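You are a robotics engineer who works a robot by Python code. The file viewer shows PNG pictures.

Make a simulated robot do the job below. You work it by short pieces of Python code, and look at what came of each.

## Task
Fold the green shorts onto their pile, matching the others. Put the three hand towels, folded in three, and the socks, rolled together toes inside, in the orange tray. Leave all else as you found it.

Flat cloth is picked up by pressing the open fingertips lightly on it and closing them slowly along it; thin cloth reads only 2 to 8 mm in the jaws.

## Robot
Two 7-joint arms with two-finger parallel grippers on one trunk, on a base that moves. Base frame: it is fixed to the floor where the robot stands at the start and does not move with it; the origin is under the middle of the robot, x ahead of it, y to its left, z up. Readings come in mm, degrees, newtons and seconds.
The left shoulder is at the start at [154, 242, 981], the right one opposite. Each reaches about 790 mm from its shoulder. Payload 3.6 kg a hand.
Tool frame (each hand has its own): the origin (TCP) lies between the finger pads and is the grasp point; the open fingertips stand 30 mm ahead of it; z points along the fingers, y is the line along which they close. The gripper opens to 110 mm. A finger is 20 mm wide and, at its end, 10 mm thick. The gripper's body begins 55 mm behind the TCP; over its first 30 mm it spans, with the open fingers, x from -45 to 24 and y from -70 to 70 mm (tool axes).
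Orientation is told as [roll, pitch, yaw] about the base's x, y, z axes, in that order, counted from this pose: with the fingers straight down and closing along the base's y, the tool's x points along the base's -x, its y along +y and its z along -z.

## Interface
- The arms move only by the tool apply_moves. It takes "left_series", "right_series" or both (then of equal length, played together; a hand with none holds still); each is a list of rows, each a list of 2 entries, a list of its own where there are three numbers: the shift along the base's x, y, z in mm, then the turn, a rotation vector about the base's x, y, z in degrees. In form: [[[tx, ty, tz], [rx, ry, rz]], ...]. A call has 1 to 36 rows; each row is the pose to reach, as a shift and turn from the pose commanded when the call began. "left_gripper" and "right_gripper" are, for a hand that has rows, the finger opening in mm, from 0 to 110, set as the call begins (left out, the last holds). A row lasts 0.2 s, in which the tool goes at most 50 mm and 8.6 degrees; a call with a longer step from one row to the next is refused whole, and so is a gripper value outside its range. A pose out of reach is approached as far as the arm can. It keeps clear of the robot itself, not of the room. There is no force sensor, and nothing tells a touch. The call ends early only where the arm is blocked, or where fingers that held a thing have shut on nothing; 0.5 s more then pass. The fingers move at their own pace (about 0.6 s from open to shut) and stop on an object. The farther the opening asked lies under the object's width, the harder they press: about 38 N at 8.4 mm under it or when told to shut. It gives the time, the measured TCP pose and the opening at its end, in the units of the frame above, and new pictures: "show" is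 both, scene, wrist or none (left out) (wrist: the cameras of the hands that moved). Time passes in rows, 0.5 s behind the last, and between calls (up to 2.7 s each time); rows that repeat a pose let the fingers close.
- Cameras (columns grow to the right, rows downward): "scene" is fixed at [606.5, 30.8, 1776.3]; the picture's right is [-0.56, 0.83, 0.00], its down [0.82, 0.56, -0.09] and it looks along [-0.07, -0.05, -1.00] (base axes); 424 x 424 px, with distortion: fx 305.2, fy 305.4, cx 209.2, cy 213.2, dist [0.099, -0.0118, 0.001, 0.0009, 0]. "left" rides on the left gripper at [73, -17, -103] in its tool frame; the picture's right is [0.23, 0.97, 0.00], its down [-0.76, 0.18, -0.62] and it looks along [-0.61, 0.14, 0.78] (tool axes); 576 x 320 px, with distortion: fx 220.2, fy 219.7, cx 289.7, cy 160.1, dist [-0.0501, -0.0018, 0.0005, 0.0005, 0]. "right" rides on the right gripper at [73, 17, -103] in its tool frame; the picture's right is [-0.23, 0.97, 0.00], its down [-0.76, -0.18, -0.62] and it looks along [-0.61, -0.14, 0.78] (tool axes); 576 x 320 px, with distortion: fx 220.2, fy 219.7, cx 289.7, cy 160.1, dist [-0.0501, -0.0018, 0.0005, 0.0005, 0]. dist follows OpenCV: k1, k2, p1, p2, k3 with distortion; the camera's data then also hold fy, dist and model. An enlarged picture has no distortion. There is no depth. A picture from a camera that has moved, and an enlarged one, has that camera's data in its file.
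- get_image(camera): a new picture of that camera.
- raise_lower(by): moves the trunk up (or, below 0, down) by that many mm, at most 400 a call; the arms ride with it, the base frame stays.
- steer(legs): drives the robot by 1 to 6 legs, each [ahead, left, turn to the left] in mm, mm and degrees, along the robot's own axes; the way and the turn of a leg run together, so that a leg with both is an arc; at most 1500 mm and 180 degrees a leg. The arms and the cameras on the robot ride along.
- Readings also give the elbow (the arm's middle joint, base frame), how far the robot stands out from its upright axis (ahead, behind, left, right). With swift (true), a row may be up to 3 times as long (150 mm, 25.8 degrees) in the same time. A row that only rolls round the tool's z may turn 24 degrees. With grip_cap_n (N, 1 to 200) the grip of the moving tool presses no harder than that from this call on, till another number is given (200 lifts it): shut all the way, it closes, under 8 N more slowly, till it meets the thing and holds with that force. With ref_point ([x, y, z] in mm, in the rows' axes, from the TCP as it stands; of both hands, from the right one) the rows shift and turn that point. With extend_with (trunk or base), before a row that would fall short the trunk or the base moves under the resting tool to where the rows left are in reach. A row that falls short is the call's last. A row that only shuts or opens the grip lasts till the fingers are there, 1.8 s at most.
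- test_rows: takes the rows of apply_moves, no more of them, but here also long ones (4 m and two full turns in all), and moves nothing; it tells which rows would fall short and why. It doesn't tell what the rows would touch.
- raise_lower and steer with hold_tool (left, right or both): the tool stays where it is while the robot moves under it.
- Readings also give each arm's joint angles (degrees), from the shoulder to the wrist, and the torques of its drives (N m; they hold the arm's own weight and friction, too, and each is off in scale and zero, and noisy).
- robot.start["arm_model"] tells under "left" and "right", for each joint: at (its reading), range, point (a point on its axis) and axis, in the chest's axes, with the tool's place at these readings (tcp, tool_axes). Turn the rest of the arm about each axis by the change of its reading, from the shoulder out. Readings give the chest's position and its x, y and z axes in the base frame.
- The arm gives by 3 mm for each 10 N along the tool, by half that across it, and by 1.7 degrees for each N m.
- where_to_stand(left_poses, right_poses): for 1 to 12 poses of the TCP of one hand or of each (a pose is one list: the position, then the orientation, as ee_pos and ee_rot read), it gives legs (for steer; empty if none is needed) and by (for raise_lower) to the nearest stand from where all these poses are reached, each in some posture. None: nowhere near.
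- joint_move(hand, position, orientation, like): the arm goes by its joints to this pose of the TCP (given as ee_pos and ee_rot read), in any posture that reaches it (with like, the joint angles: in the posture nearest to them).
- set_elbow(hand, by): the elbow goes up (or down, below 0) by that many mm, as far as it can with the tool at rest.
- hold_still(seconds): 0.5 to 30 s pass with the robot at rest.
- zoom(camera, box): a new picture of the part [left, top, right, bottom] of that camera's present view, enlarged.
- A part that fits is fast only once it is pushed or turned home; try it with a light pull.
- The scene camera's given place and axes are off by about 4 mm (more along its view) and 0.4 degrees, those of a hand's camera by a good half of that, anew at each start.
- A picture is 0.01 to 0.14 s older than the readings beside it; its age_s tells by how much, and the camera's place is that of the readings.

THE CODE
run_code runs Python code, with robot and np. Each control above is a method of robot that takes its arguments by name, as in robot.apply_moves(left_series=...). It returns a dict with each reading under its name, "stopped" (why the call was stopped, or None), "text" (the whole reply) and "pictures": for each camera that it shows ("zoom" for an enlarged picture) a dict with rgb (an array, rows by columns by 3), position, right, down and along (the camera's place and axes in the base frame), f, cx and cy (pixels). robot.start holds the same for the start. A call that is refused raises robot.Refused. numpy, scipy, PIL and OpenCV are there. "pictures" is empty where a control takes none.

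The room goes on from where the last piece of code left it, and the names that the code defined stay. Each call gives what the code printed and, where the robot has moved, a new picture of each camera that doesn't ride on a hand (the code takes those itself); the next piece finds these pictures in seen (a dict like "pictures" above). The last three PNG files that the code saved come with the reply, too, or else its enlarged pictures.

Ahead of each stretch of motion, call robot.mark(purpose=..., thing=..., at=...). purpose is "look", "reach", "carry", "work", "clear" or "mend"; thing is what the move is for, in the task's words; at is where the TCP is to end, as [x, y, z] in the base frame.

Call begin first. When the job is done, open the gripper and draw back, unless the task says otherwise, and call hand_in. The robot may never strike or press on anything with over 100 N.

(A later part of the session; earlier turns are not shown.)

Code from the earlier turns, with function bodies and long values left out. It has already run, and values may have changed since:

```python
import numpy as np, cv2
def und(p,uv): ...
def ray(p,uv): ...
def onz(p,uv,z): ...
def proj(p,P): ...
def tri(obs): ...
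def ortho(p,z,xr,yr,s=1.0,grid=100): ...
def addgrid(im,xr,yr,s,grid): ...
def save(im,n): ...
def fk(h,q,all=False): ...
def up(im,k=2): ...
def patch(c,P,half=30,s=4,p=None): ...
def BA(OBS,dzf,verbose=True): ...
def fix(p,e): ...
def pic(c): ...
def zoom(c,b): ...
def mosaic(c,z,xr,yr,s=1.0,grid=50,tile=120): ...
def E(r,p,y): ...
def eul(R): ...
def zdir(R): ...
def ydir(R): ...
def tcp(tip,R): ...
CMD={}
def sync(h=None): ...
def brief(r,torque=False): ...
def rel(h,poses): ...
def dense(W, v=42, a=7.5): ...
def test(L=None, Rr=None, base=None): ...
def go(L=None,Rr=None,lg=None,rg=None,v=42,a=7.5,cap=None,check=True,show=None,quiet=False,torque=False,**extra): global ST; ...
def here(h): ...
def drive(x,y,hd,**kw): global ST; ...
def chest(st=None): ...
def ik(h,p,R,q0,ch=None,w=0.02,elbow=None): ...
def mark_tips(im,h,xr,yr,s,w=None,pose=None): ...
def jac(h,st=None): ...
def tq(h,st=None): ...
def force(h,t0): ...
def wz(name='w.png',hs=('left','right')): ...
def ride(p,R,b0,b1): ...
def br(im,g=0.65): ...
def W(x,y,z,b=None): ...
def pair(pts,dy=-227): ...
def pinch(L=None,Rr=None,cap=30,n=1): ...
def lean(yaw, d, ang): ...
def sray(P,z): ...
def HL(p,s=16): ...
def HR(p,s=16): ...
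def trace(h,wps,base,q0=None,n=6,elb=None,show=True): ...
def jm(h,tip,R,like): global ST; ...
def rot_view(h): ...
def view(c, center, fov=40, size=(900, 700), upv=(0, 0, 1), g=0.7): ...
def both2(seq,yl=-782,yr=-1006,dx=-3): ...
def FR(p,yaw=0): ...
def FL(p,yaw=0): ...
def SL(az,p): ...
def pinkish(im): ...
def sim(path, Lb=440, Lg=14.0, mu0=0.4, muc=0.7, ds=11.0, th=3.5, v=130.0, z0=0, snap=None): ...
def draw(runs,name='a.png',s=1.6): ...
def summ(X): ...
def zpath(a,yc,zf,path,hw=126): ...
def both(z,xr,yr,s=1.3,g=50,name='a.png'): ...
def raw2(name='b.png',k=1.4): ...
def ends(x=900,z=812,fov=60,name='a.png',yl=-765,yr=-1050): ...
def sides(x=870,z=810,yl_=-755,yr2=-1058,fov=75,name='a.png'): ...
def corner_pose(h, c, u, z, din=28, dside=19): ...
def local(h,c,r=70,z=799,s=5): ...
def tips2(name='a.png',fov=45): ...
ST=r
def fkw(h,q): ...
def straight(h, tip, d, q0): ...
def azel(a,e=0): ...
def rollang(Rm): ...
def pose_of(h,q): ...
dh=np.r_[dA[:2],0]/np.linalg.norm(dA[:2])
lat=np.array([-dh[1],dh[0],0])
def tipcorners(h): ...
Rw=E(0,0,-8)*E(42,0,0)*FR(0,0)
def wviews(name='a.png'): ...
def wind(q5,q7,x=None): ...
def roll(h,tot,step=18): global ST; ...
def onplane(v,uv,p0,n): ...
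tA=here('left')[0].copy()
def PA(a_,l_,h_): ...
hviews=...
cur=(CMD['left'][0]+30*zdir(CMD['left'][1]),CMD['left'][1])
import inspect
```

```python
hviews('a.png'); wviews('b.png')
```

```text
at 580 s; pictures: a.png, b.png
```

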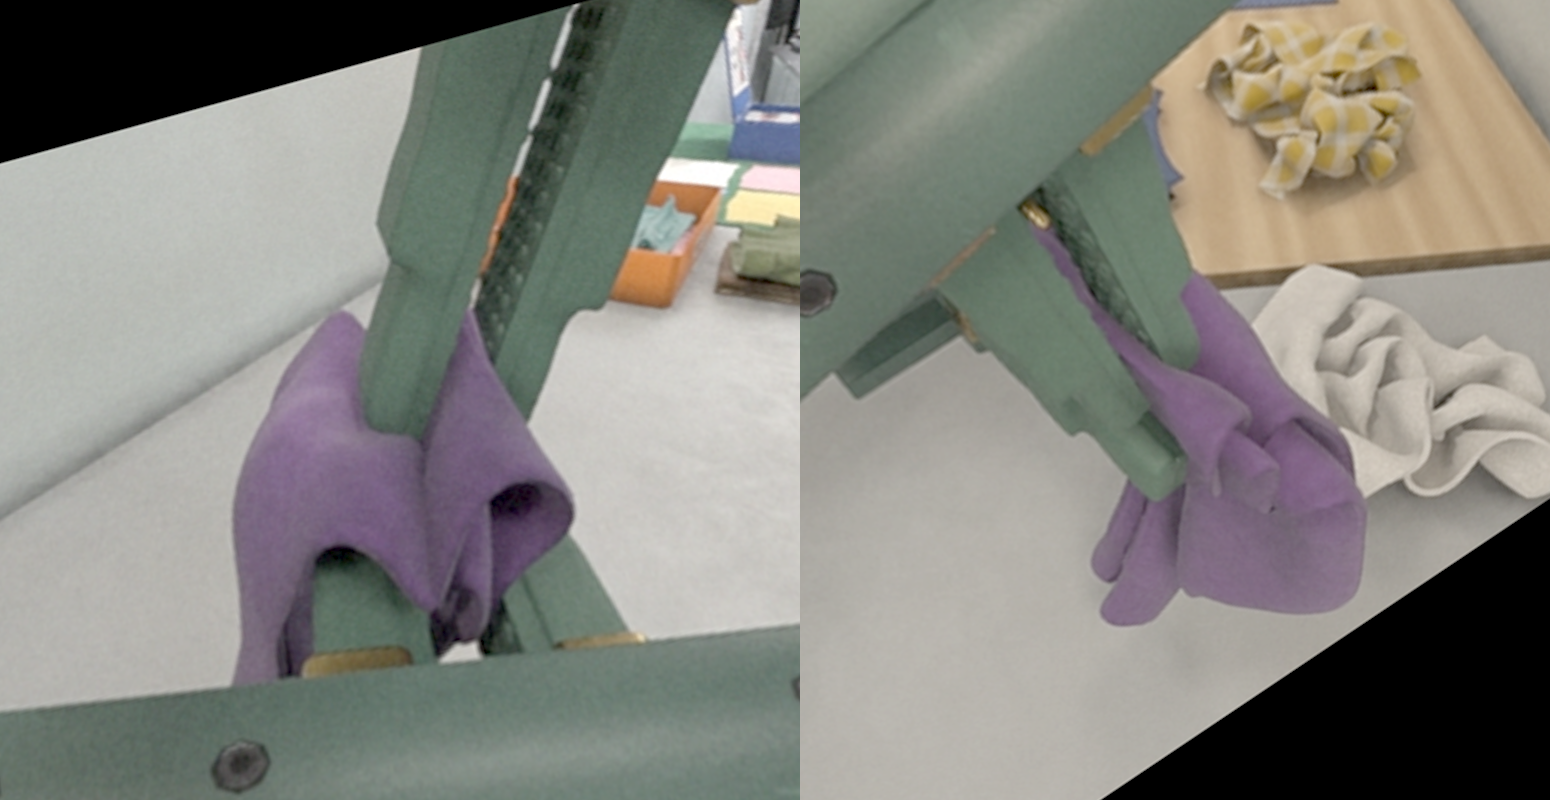

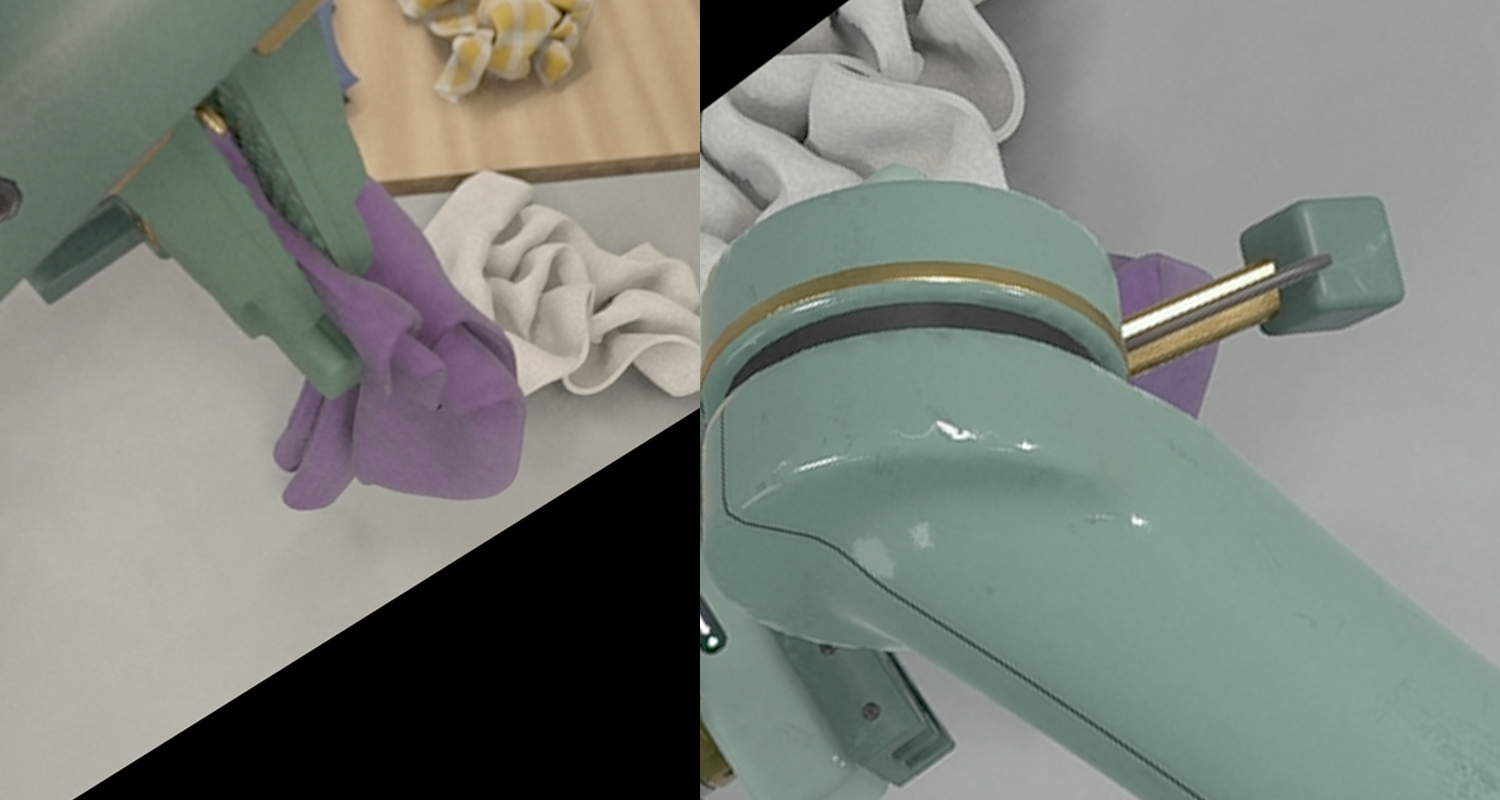

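```python
robot.mark(purpose='clear',thing='socks',at=list(map(float,tcp(np.array([765,55,1100.]),Rw))))
go(None,[(PA(12,-3,18),FR(-16,35)),(PA(12,-8,35),FR(-16,35)),(PA(0,-25,70),FR(-24,32)),(np.array([765,55,1100.]),Rw)],rg=30,v=25)
hviews('a.png'); wviews('b.png')
```

```text
t 583.4 stopped None base [147.9, 136.1, 0.0]
  left tip [ 775.4  190.4 1083.7] [-0.3, 84.8, 124.6] w 9.1 q [98, 47, -94, 103, 164, 0, 103] 
  right tip [ 765.    54.6 1099.8] [0.2, -41.9, 81.7] w 30.0 q [90, 22, -42, 70, 129, -115, 1]
at 584 s; pictures: scene, a.png, b.png
```

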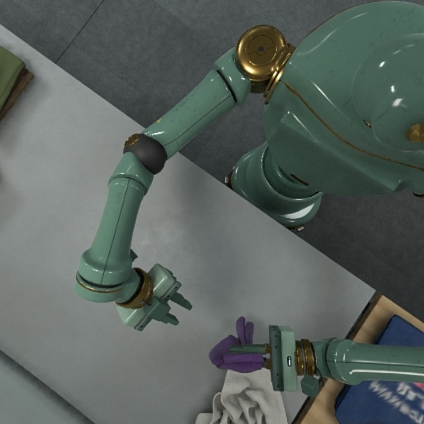

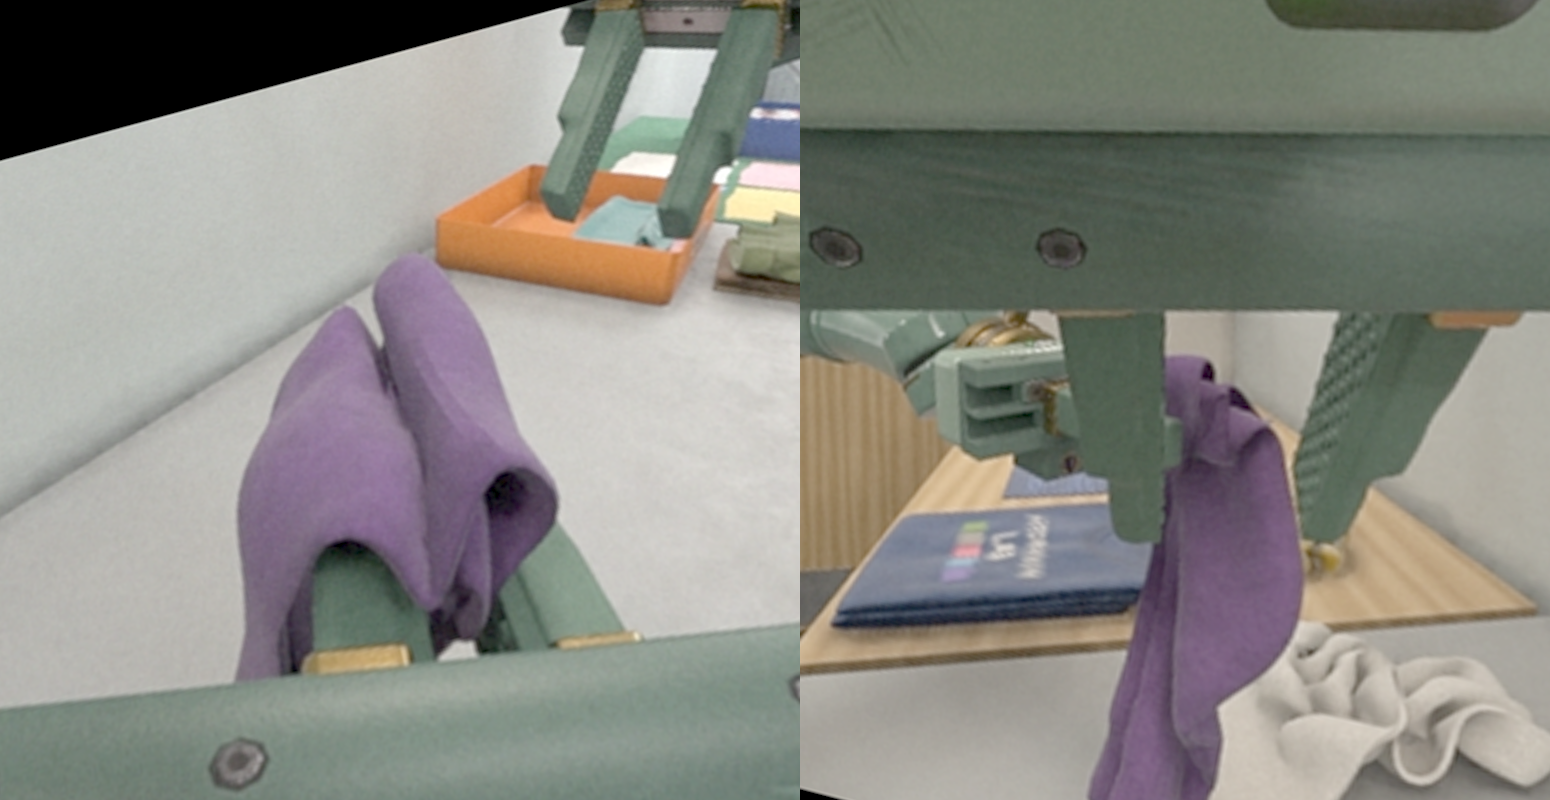

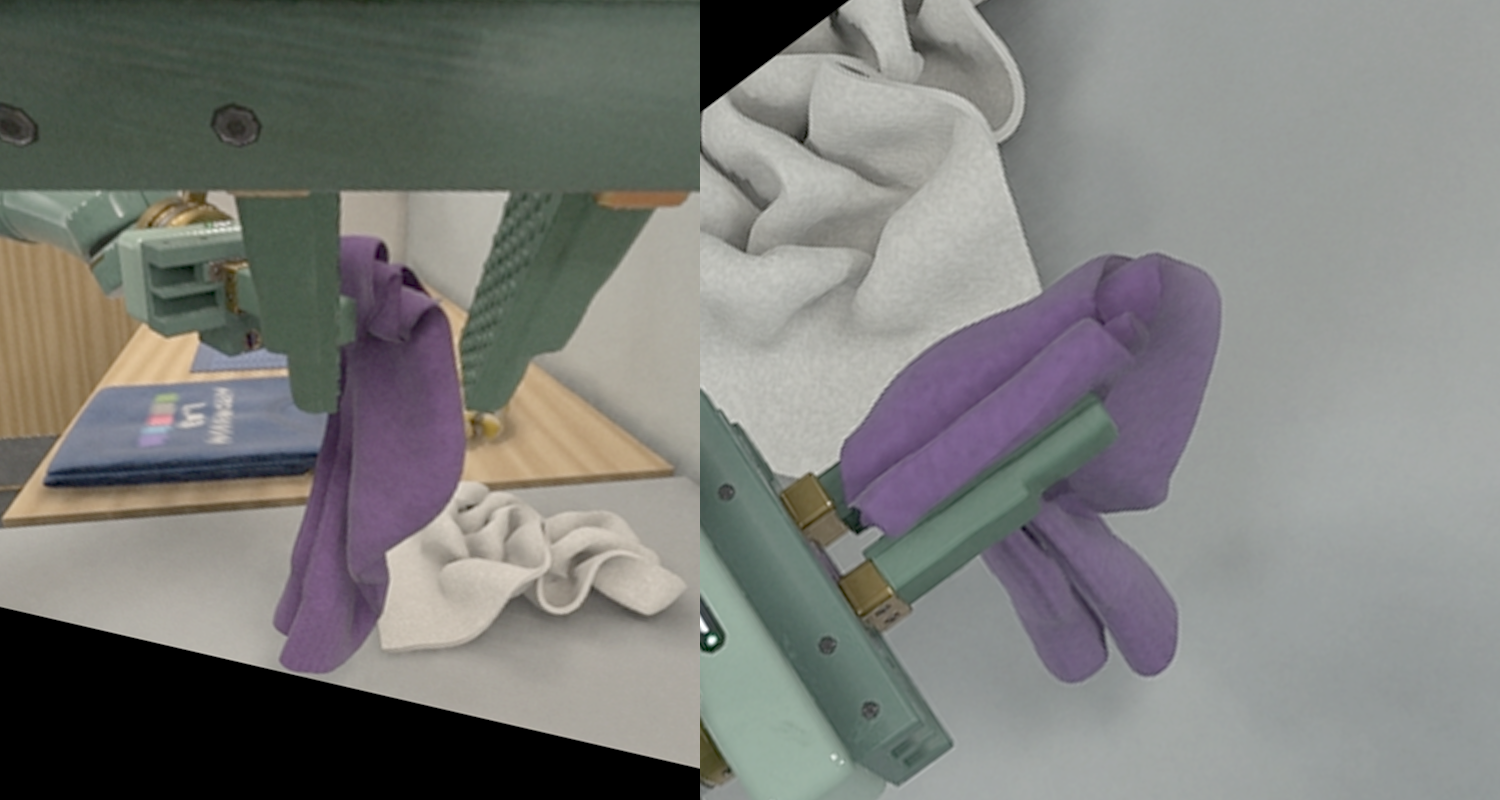

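```python
robot.mark(purpose='work',thing='socks',at=list(map(float,CMD['left'][0])))
roll('left',330,step=18)
wviews('b.png'); hviews('a.png',h=0)
```

```text
t 588.5 stopped None base [147.9, 136.1, 0.0]
  left tip [ 775.7  189.9 1084. ] [79.8, 59.6, -154.0] w 6.6 q [116, 44, -118, 103, 92, 16, -153] 
  right tip [ 764.9   54.6 1099.2] [0.1, -41.8, 81.9] w 30.0 q [90, 22, -42, 70, 129, -115, 1]
at 590 s; pictures: scene, b.png, a.png
```

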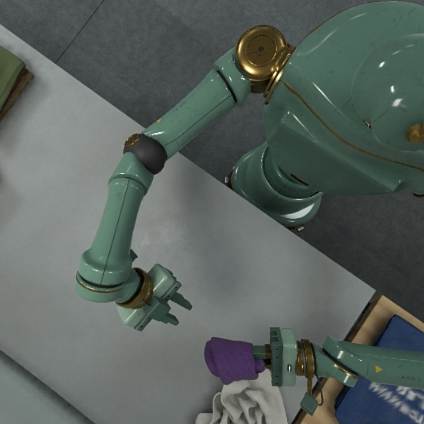

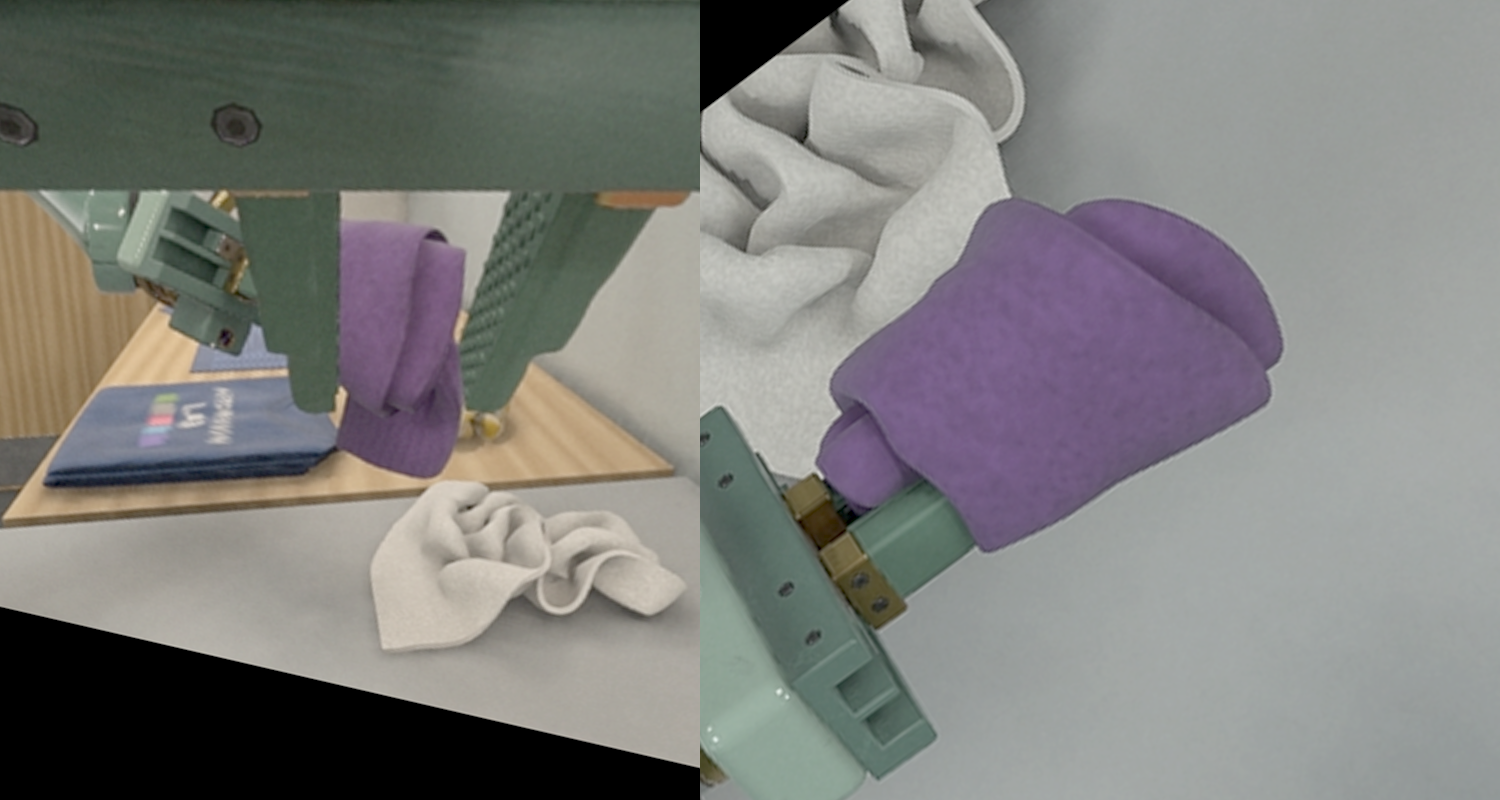

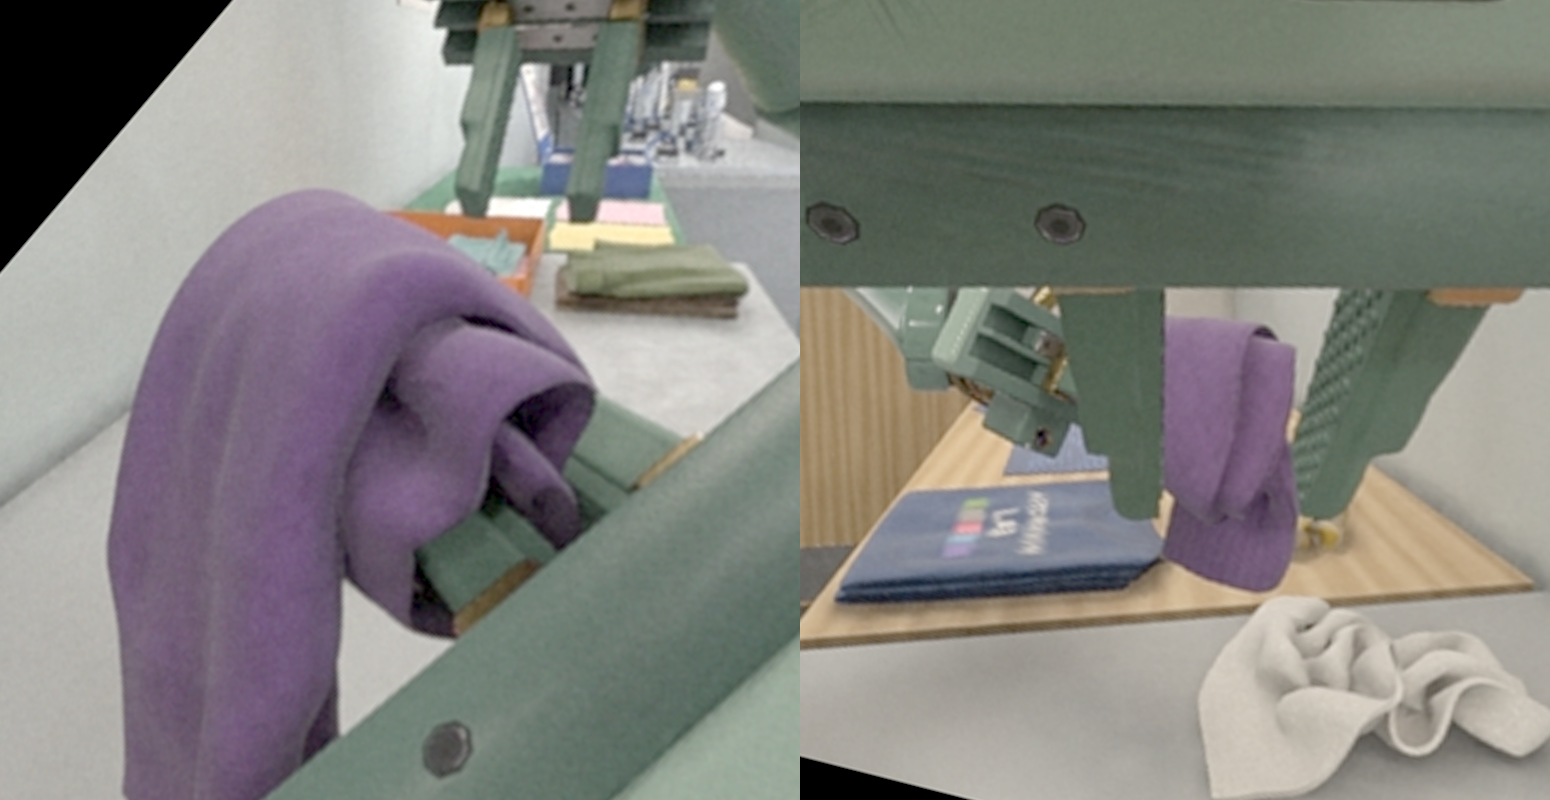

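```python
c=here('left')[0]+[0,0,-50]
v=view('right',c,60,(700,800),g=0.6)
def ray(v,u,w):
    d=np.array(v['along'])+(u-v['cx'])/v['f']*np.array(v['right'])+(w-v['cy'])/v['f']*np.array(v['down']); return np.array(v['position']),d/np.linalg.norm(d)
def onlat(v,u,w,l):
    o,d=ray(v,u,w); t=(l-(o-tA)@lat)/(d@lat); P=o+t*d-tA; return np.round([-P@dh,P@lat,P[2]],1)
print(np.round([-(v['position']-tA)@dh,(v['position']-tA)@lat,(v['position']-tA)[2]]))
for u,w in((425,477),(340,445),(390,415),(400,222),(465,250)):
    print((u,w),[onlat(v,u,w,l).tolist() for l in(0,20,40)])
save(np.hstack([view('left',tA+[0,0,-30]+10*lat,100,(900,900),g=0.55)['rgb'],view('right',tA+[0,0,-35],35,(700,900),g=0.55)['rgb']]),'a.png')
```

```text
[-199. -197.   66.]
(425, 477) [[-49.2, -0.0, -74.0], [-34.0, 20.0, -88.2], [-18.9, 40.0, -102.4]]
(340, 445) [[7.5, -0.0, -77.8], [28.4, 20.0, -92.4], [49.3, 40.0, -106.9]]
(390, 415) [[-26.7, -0.0, -49.8], [-9.3, 20.0, -61.5], [8.1, 40.0, -73.3]]
(400, 222) [[-29.3, 0.0, 38.1], [-12.1, 20.0, 35.3], [5.1, 40.0, 32.5]]
(465, 250) [[-62.3, -0.0, 30.3], [-48.5, 20.0, 26.7], [-34.7, 40.0, 23.1]]
at 590 s; pictures: a.png
```

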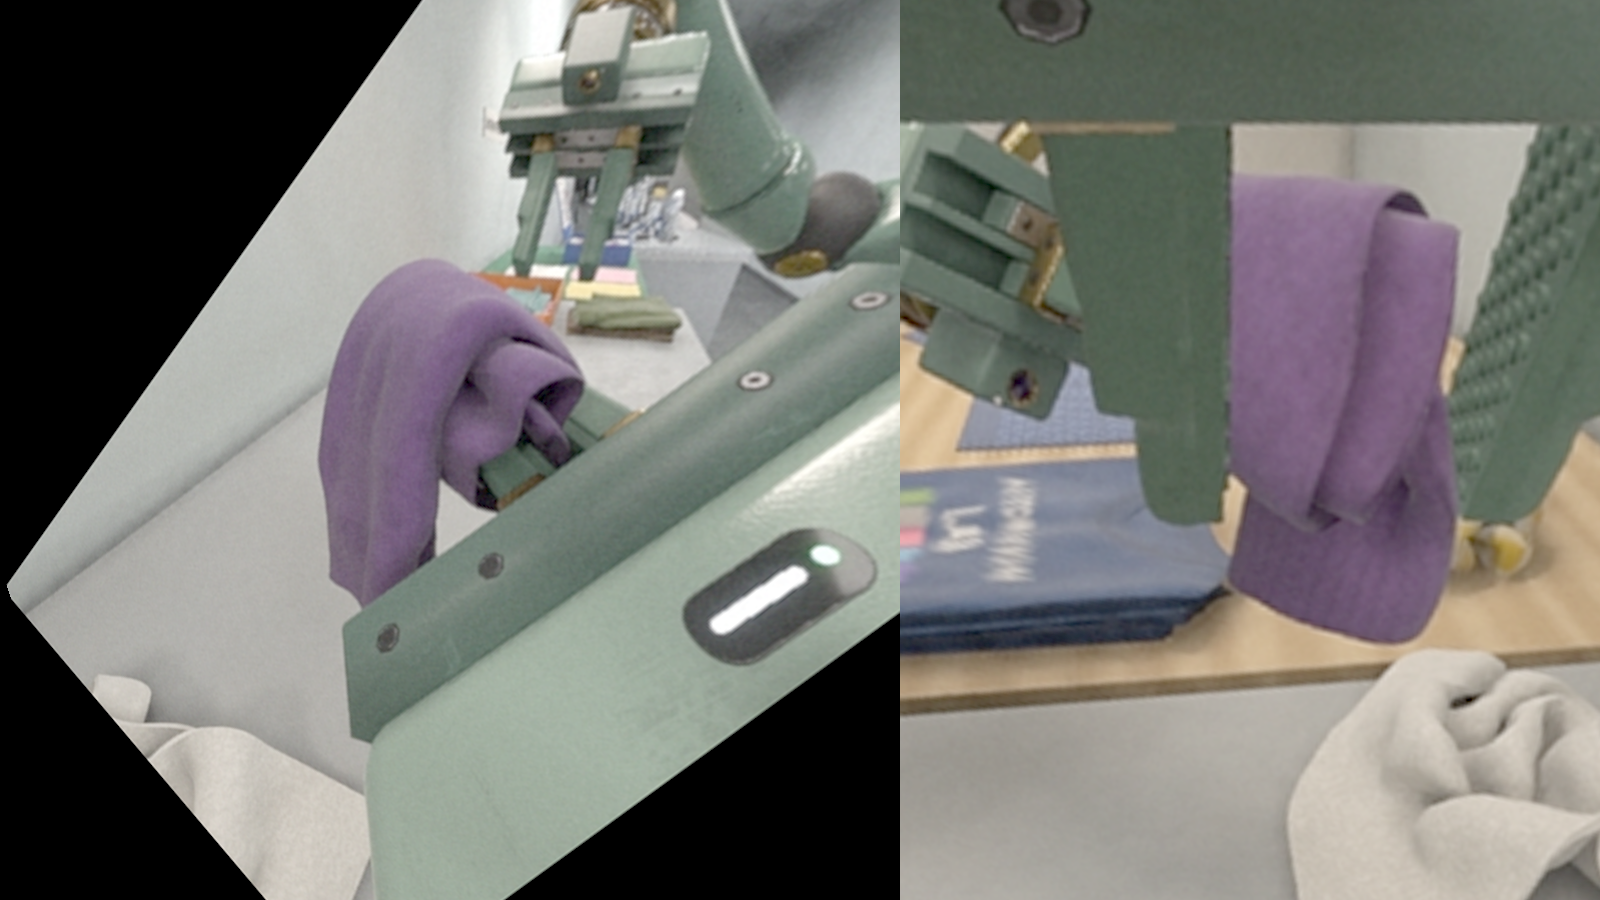

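```python
robot.mark(purpose='mend',thing='socks',at=list(map(float,CMD['left'][0])))
roll('left',-330,step=22)
wviews('b.png'); hviews('a.png',h=0)
```

```text
t 593.2 stopped None base [147.9, 136.1, 0.0]
  left tip [ 776.3  190.  1083.8] [4.9, 85.0, 130.0] w 5.2 q [98, 48, -94, 103, 159, 1, 108] 
  right tip [ 765.1   54.8 1098.9] [0.1, -41.8, 81.9] w 30.0 q [90, 22, -42, 70, 129, -116, 1]
at 595 s; pictures: scene, b.png, a.png
```

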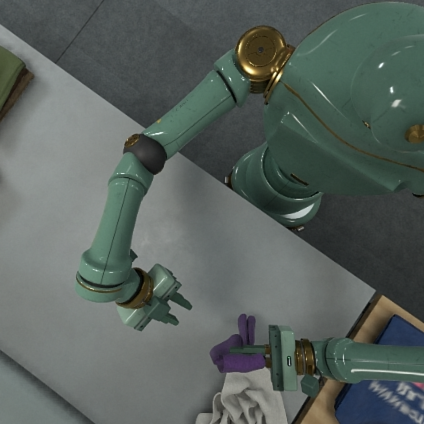

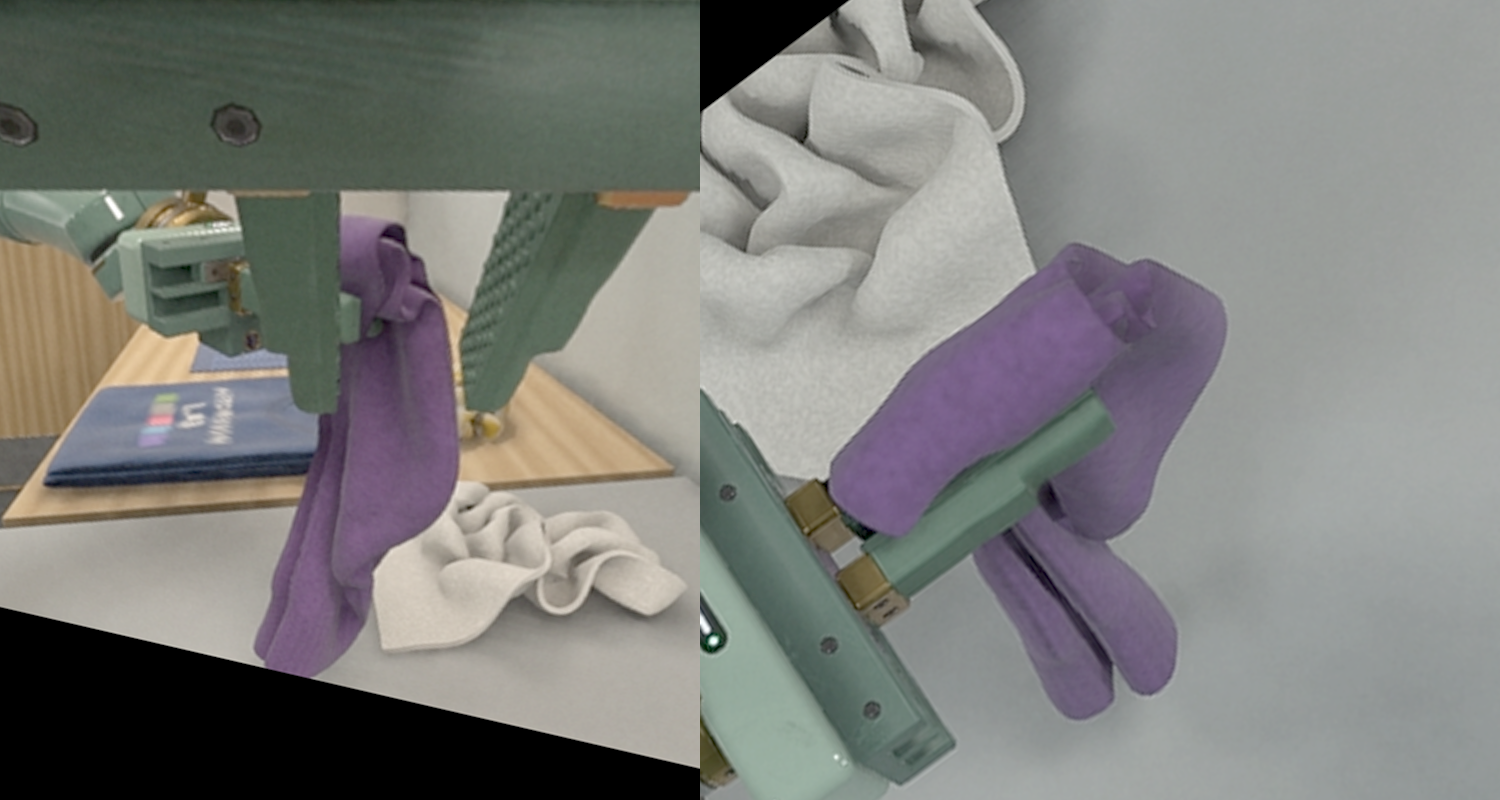

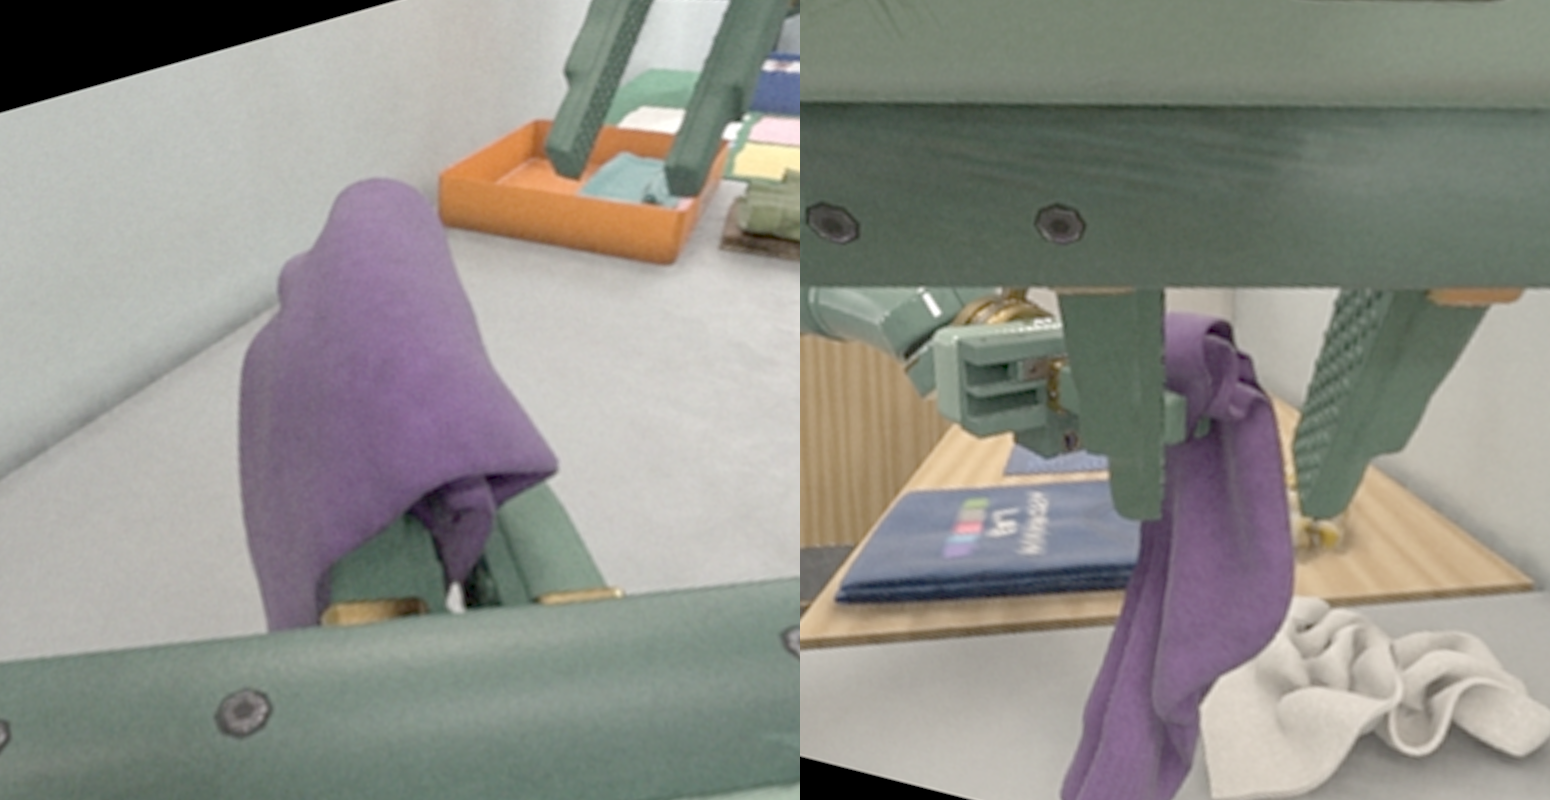

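```python
c=tA+[0,0,-130]
vr=view('right',c,60,(800,900),g=0.55); vs=view('scene',c,16,(800,900),upv=(1,0,0),g=0.55)
def mark(v,pts,col=(255,255,0)):
    im=v['rgb'].copy()
    for P,t in pts:
        d=np.array(P)-v['position']; u=v['cx']+v['f']*(d@v['right'])/(d@v['along']); w=v['cy']+v['f']*(d@v['down'])/(d@v['along'])
        cv2.circle(im,(int(u),int(w)),3,col,-1); cv2.putText(im,t,(int(u)+4,int(w)-3),0,0.4,col,1)
    return im
pts=[(PA(a,l,h),f'{a},{l},{h}') for a in(0,50) for l in(0,) for h in(-100,-150,-200)]
save(np.hstack([mark(vr,pts),mark(vs,pts)]),'a.png')
```

```text
at 597 s; pictures: a.png
```

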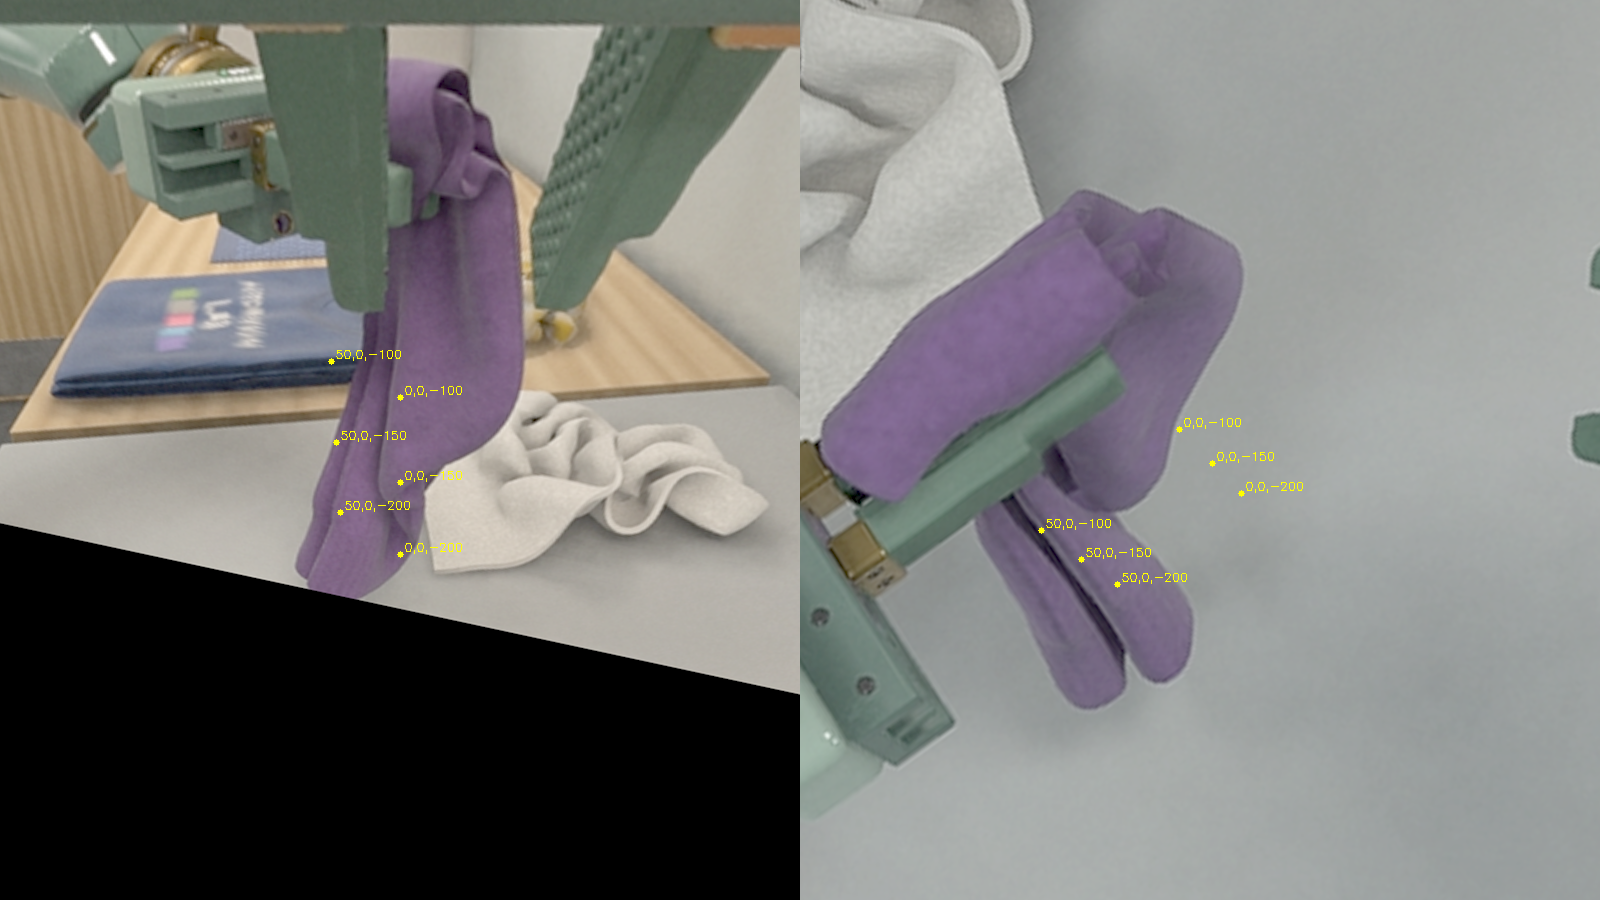

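```python
def tri2(v1,p1,v2,p2):
    o1,d1=ray(v1,*p1); o2,d2=ray(v2,*p2); A_=np.array([d1,-d2]).T; t=np.linalg.lstsq(A_,o2-o1,rcond=None)[0]; P1=o1+t[0]*d1; P2=o2+t[1]*d2; P=(P1+P2)/2; q=P-tA
    return np.round(P),np.round([-q@dh,q@lat,q[2]]),round(np.linalg.norm(P1-P2),1)
for p1,p2 in(((312,592),(365,680)),((298,574),(290,706)),((385,490),(330,505)),((520,390),(440,275)),((420,560),(392,620)),((505,175),(360,212))):
    print(p1,p2,tri2(vr,p1,vs,p2))
print(ST['robot x, y, heading'],ST.get('chest'))
print([k for k in ST.keys()])
```

```text
(312, 592) (365, 680) (array([725., 229., 823.]), array([  61.,  -20., -261.]), np.float64(2.3))
(298, 574) (290, 706) (array([717., 258., 812.]), array([  89.,  -10., -272.]), np.float64(1.1))
(385, 490) (330, 505) (array([771., 223., 903.]), array([  30.,   15., -181.]), np.float64(3.3))
(520, 390) (440, 275) (array([823., 170., 994.]), array([-43.,  27., -90.]), np.float64(8.0))
(420, 560) (392, 620) (array([765., 211., 856.]), array([  23.,    3., -228.]), np.float64(52.2))
(505, 175) (360, 212) (array([ 812.,  175., 1085.]), array([-33.,  21.,   2.]), np.float64(2.0))
[147.9, 136.1, 0.0] None
['stopped', 'text', 'time', 'left_ee_pos', 'left_ee_rot', 'left_width', 'left_joint angles', 'left_joint torques', 'left_elbow', 'right_ee_pos', 'right_ee_rot', 'right_width', 'right_joint angles', 'right_joint torques', 'right_elbow', "left joints allow a turn about the tool's z of", 'trunk travel left (down, up)', 'robot x, y, heading', 'stands out', 'chest position', 'chest axes', 'pictures']
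at 597 s; pictures: none, as the robot has not moved
```

```python
Rg=FR(-70,42)
Wp=[(np.array([705,105,985.]),FR(-58,58)),(PA(56,-65,-178),Rg)]
print(test(None,Wp+[(PA(58,30,-210),Rg)]))
robot.mark(purpose='reach',thing='socks',at=list(map(float,tcp(PA(58,30,-210),Rg))))
go(None,Wp,rg=80,v=40)
c=PA(58,10,-190)
vr=view('right',c,75,(800,900),g=0.55); vs=view('scene',c,16,(800,900),upv=(1,0,0),g=0.55)
pts=[(PA(a,l,h),f'{a},{l},{h}') for a in(20,60,100) for l in(0,) for h in(-205,)]
save(np.hstack([mark(vr,pts),mark(vs,pts)]),'a.png')
```

```text
every row is in reach
t 600.2 stopped None base [147.9, 136.1, 0.0]
  left tip [ 775.8  189.7 1084.1] [0.7, 85.0, 125.8] w 5.2 q [98, 47, -94, 103, 159, 1, 108] 
  right tip [689.5 199.6 905.7] [-70.0, 0.0, 131.8] w 79.9 q [26, 2, -35, 113, 30, -62, -74]
at 601 s; pictures: scene, a.png
```

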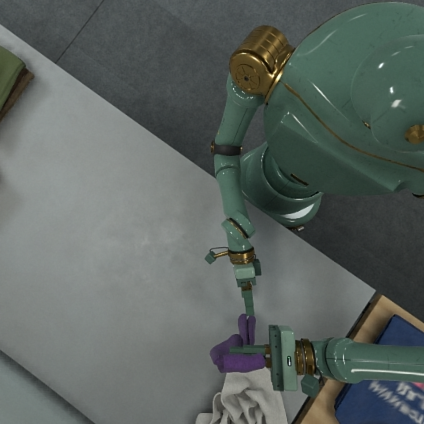

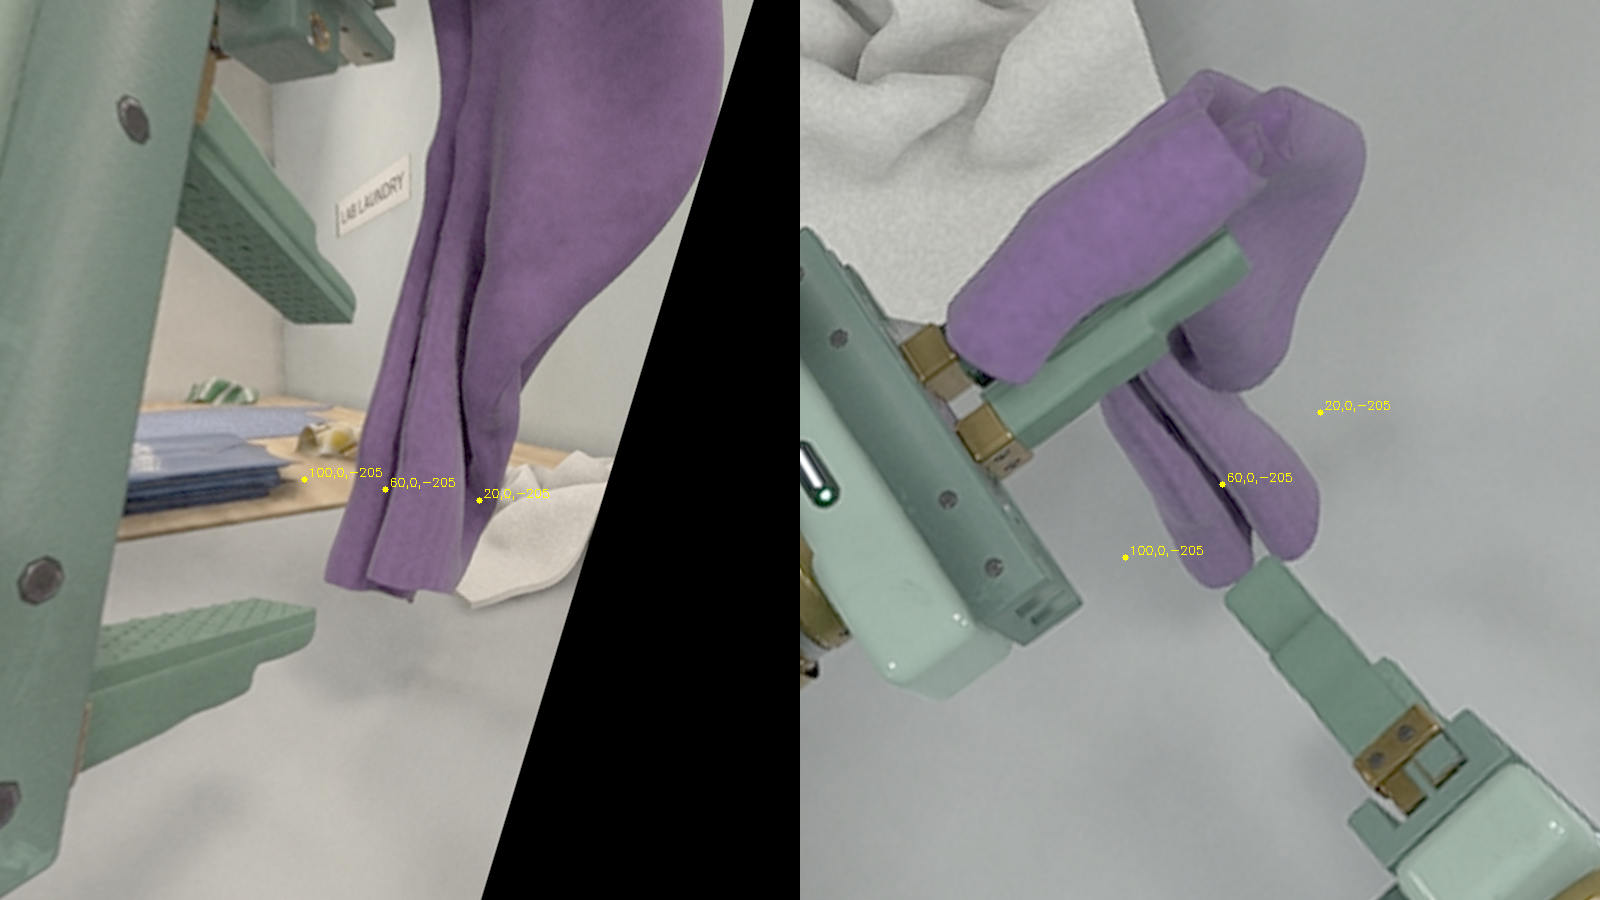

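```python
Rg=E(0,-72,40)*E(0,0,180)
print(np.round(Rg.as_matrix(),2), np.round((Rg*CMD['right'][1].inv()).as_rotvec(degrees=True)))
Wp=[(PA(50,-42,-192),Rg),(PA(48,32,-208),Rg)]
print(test(None,Wp))
Rg2=E(0,-72,40)
print(test(None,[(PA(50,-42,-192),Rg2),(PA(48,32,-208),Rg2)]))
```

```text
[[-0.24  0.64 -0.73]
 [-0.2  -0.77 -0.61]
 [-0.95 -0.    0.31]] [-63. -57.  28.]
every row is in reach
every row is in reach
at 601 s; pictures: scene
```

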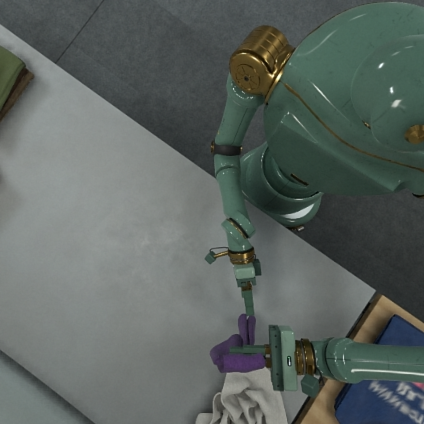

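```python
Wp=[(PA(50,-45,-192),Rg),(PA(48,32,-208),Rg)]
robot.mark(purpose='reach',thing='socks',at=list(map(float,tcp(*Wp[-1]))))
go(None,Wp,rg=80,v=25)
c=PA(50,10,-170)
vr=view('right',c,100,(900,900),g=0.55); vs=view('scene',c,16,(700,900),upv=(1,0,0),g=0.55)
save(np.hstack([vr['rgb'],vs['rgb']]),'a.png')
```

```text
t 604.6 stopped None base [147.9, 136.1, 0.0]
  left tip [ 775.9  189.6 1084. ] [0.7, 85.0, 125.8] w 5.2 q [98, 47, -94, 103, 159, 1, 108] 
  right tip [774.1 248.1 874.7] [0.4, 72.1, -139.4] w 79.9 q [56, 10, -66, 85, 12, -38, -125]
at 605 s; pictures: scene, a.png
```

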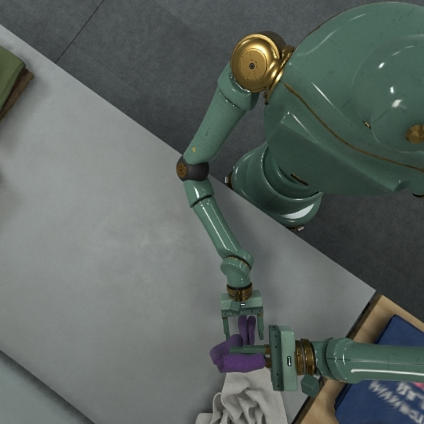

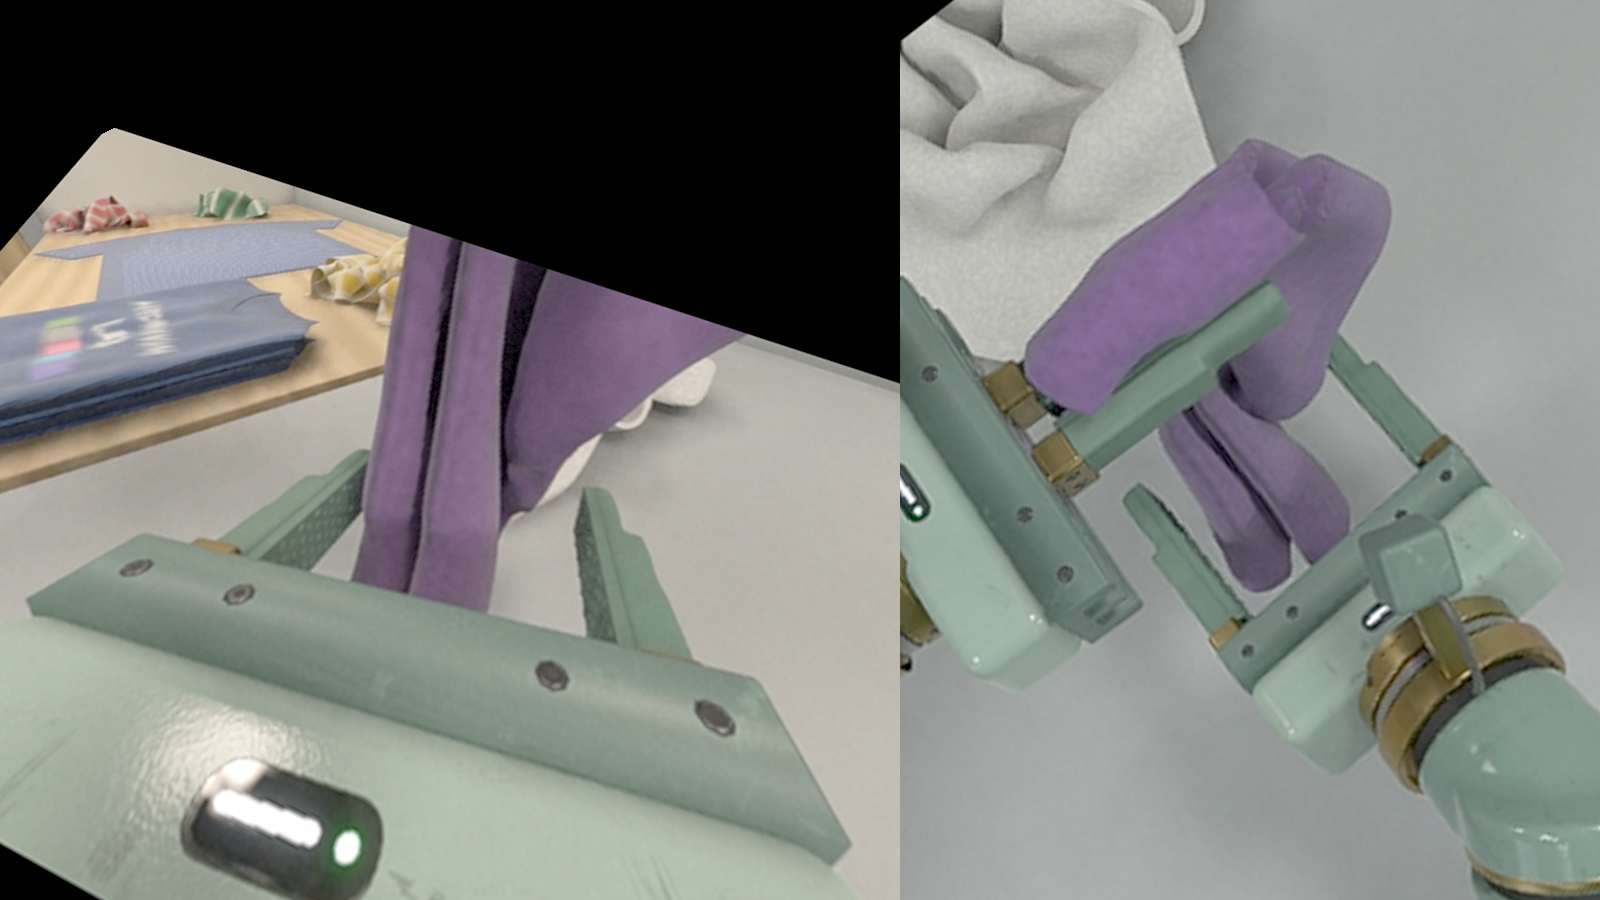

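```python
robot.mark(purpose='work',thing='socks',at=list(map(float,CMD['left'][0]+[0,0,32])))
go(None,[Wp[-1]],rg=0,cap=5,check=False)
RA=CMD['left'][1]; tA0=tA.copy()
tA=tA0+[0,0,32]
go([(tA,RA)],None,v=8)
save(np.hstack([view('left',tA+[0,0,5],60,(800,800),g=0.6)['rgb'],view('scene',tA+[0,0,-30],17,(800,800),upv=(1,0,0),g=0.6)['rgb']]),'a.png')
save(view('right',PA(50,10,-170),100,(900,700),g=0.55)['rgb'],'b.png')
```

```text
t 609.7 stopped None base [147.9, 136.1, 0.0]
  left tip [ 776.   189.9 1083.8] [0.8, 85.0, 126.0] w 5.2 q [98, 47, -94, 103, 159, 1, 108] 
  right tip [773.9 247.7 875.1] [-0.8, 71.9, -140.7] w 5.7 q [56, 11, -67, 85, 13, -38, -125] 
t 611.1 stopped None base [147.9, 136.1, 0.0]
  left tip [ 775.6  190.2 1114.8] [2.7, 85.0, 127.8] w 5.2 q [106, 48, -98, 104, 162, 1, 111] 
  right tip [774.5 247.6 876.1] [-0.8, 72.0, -140.7] w 5.7 q [56, 11, -67, 85, 13, -38, -125]
at 612 s; pictures: scene, a.png, b.png
```

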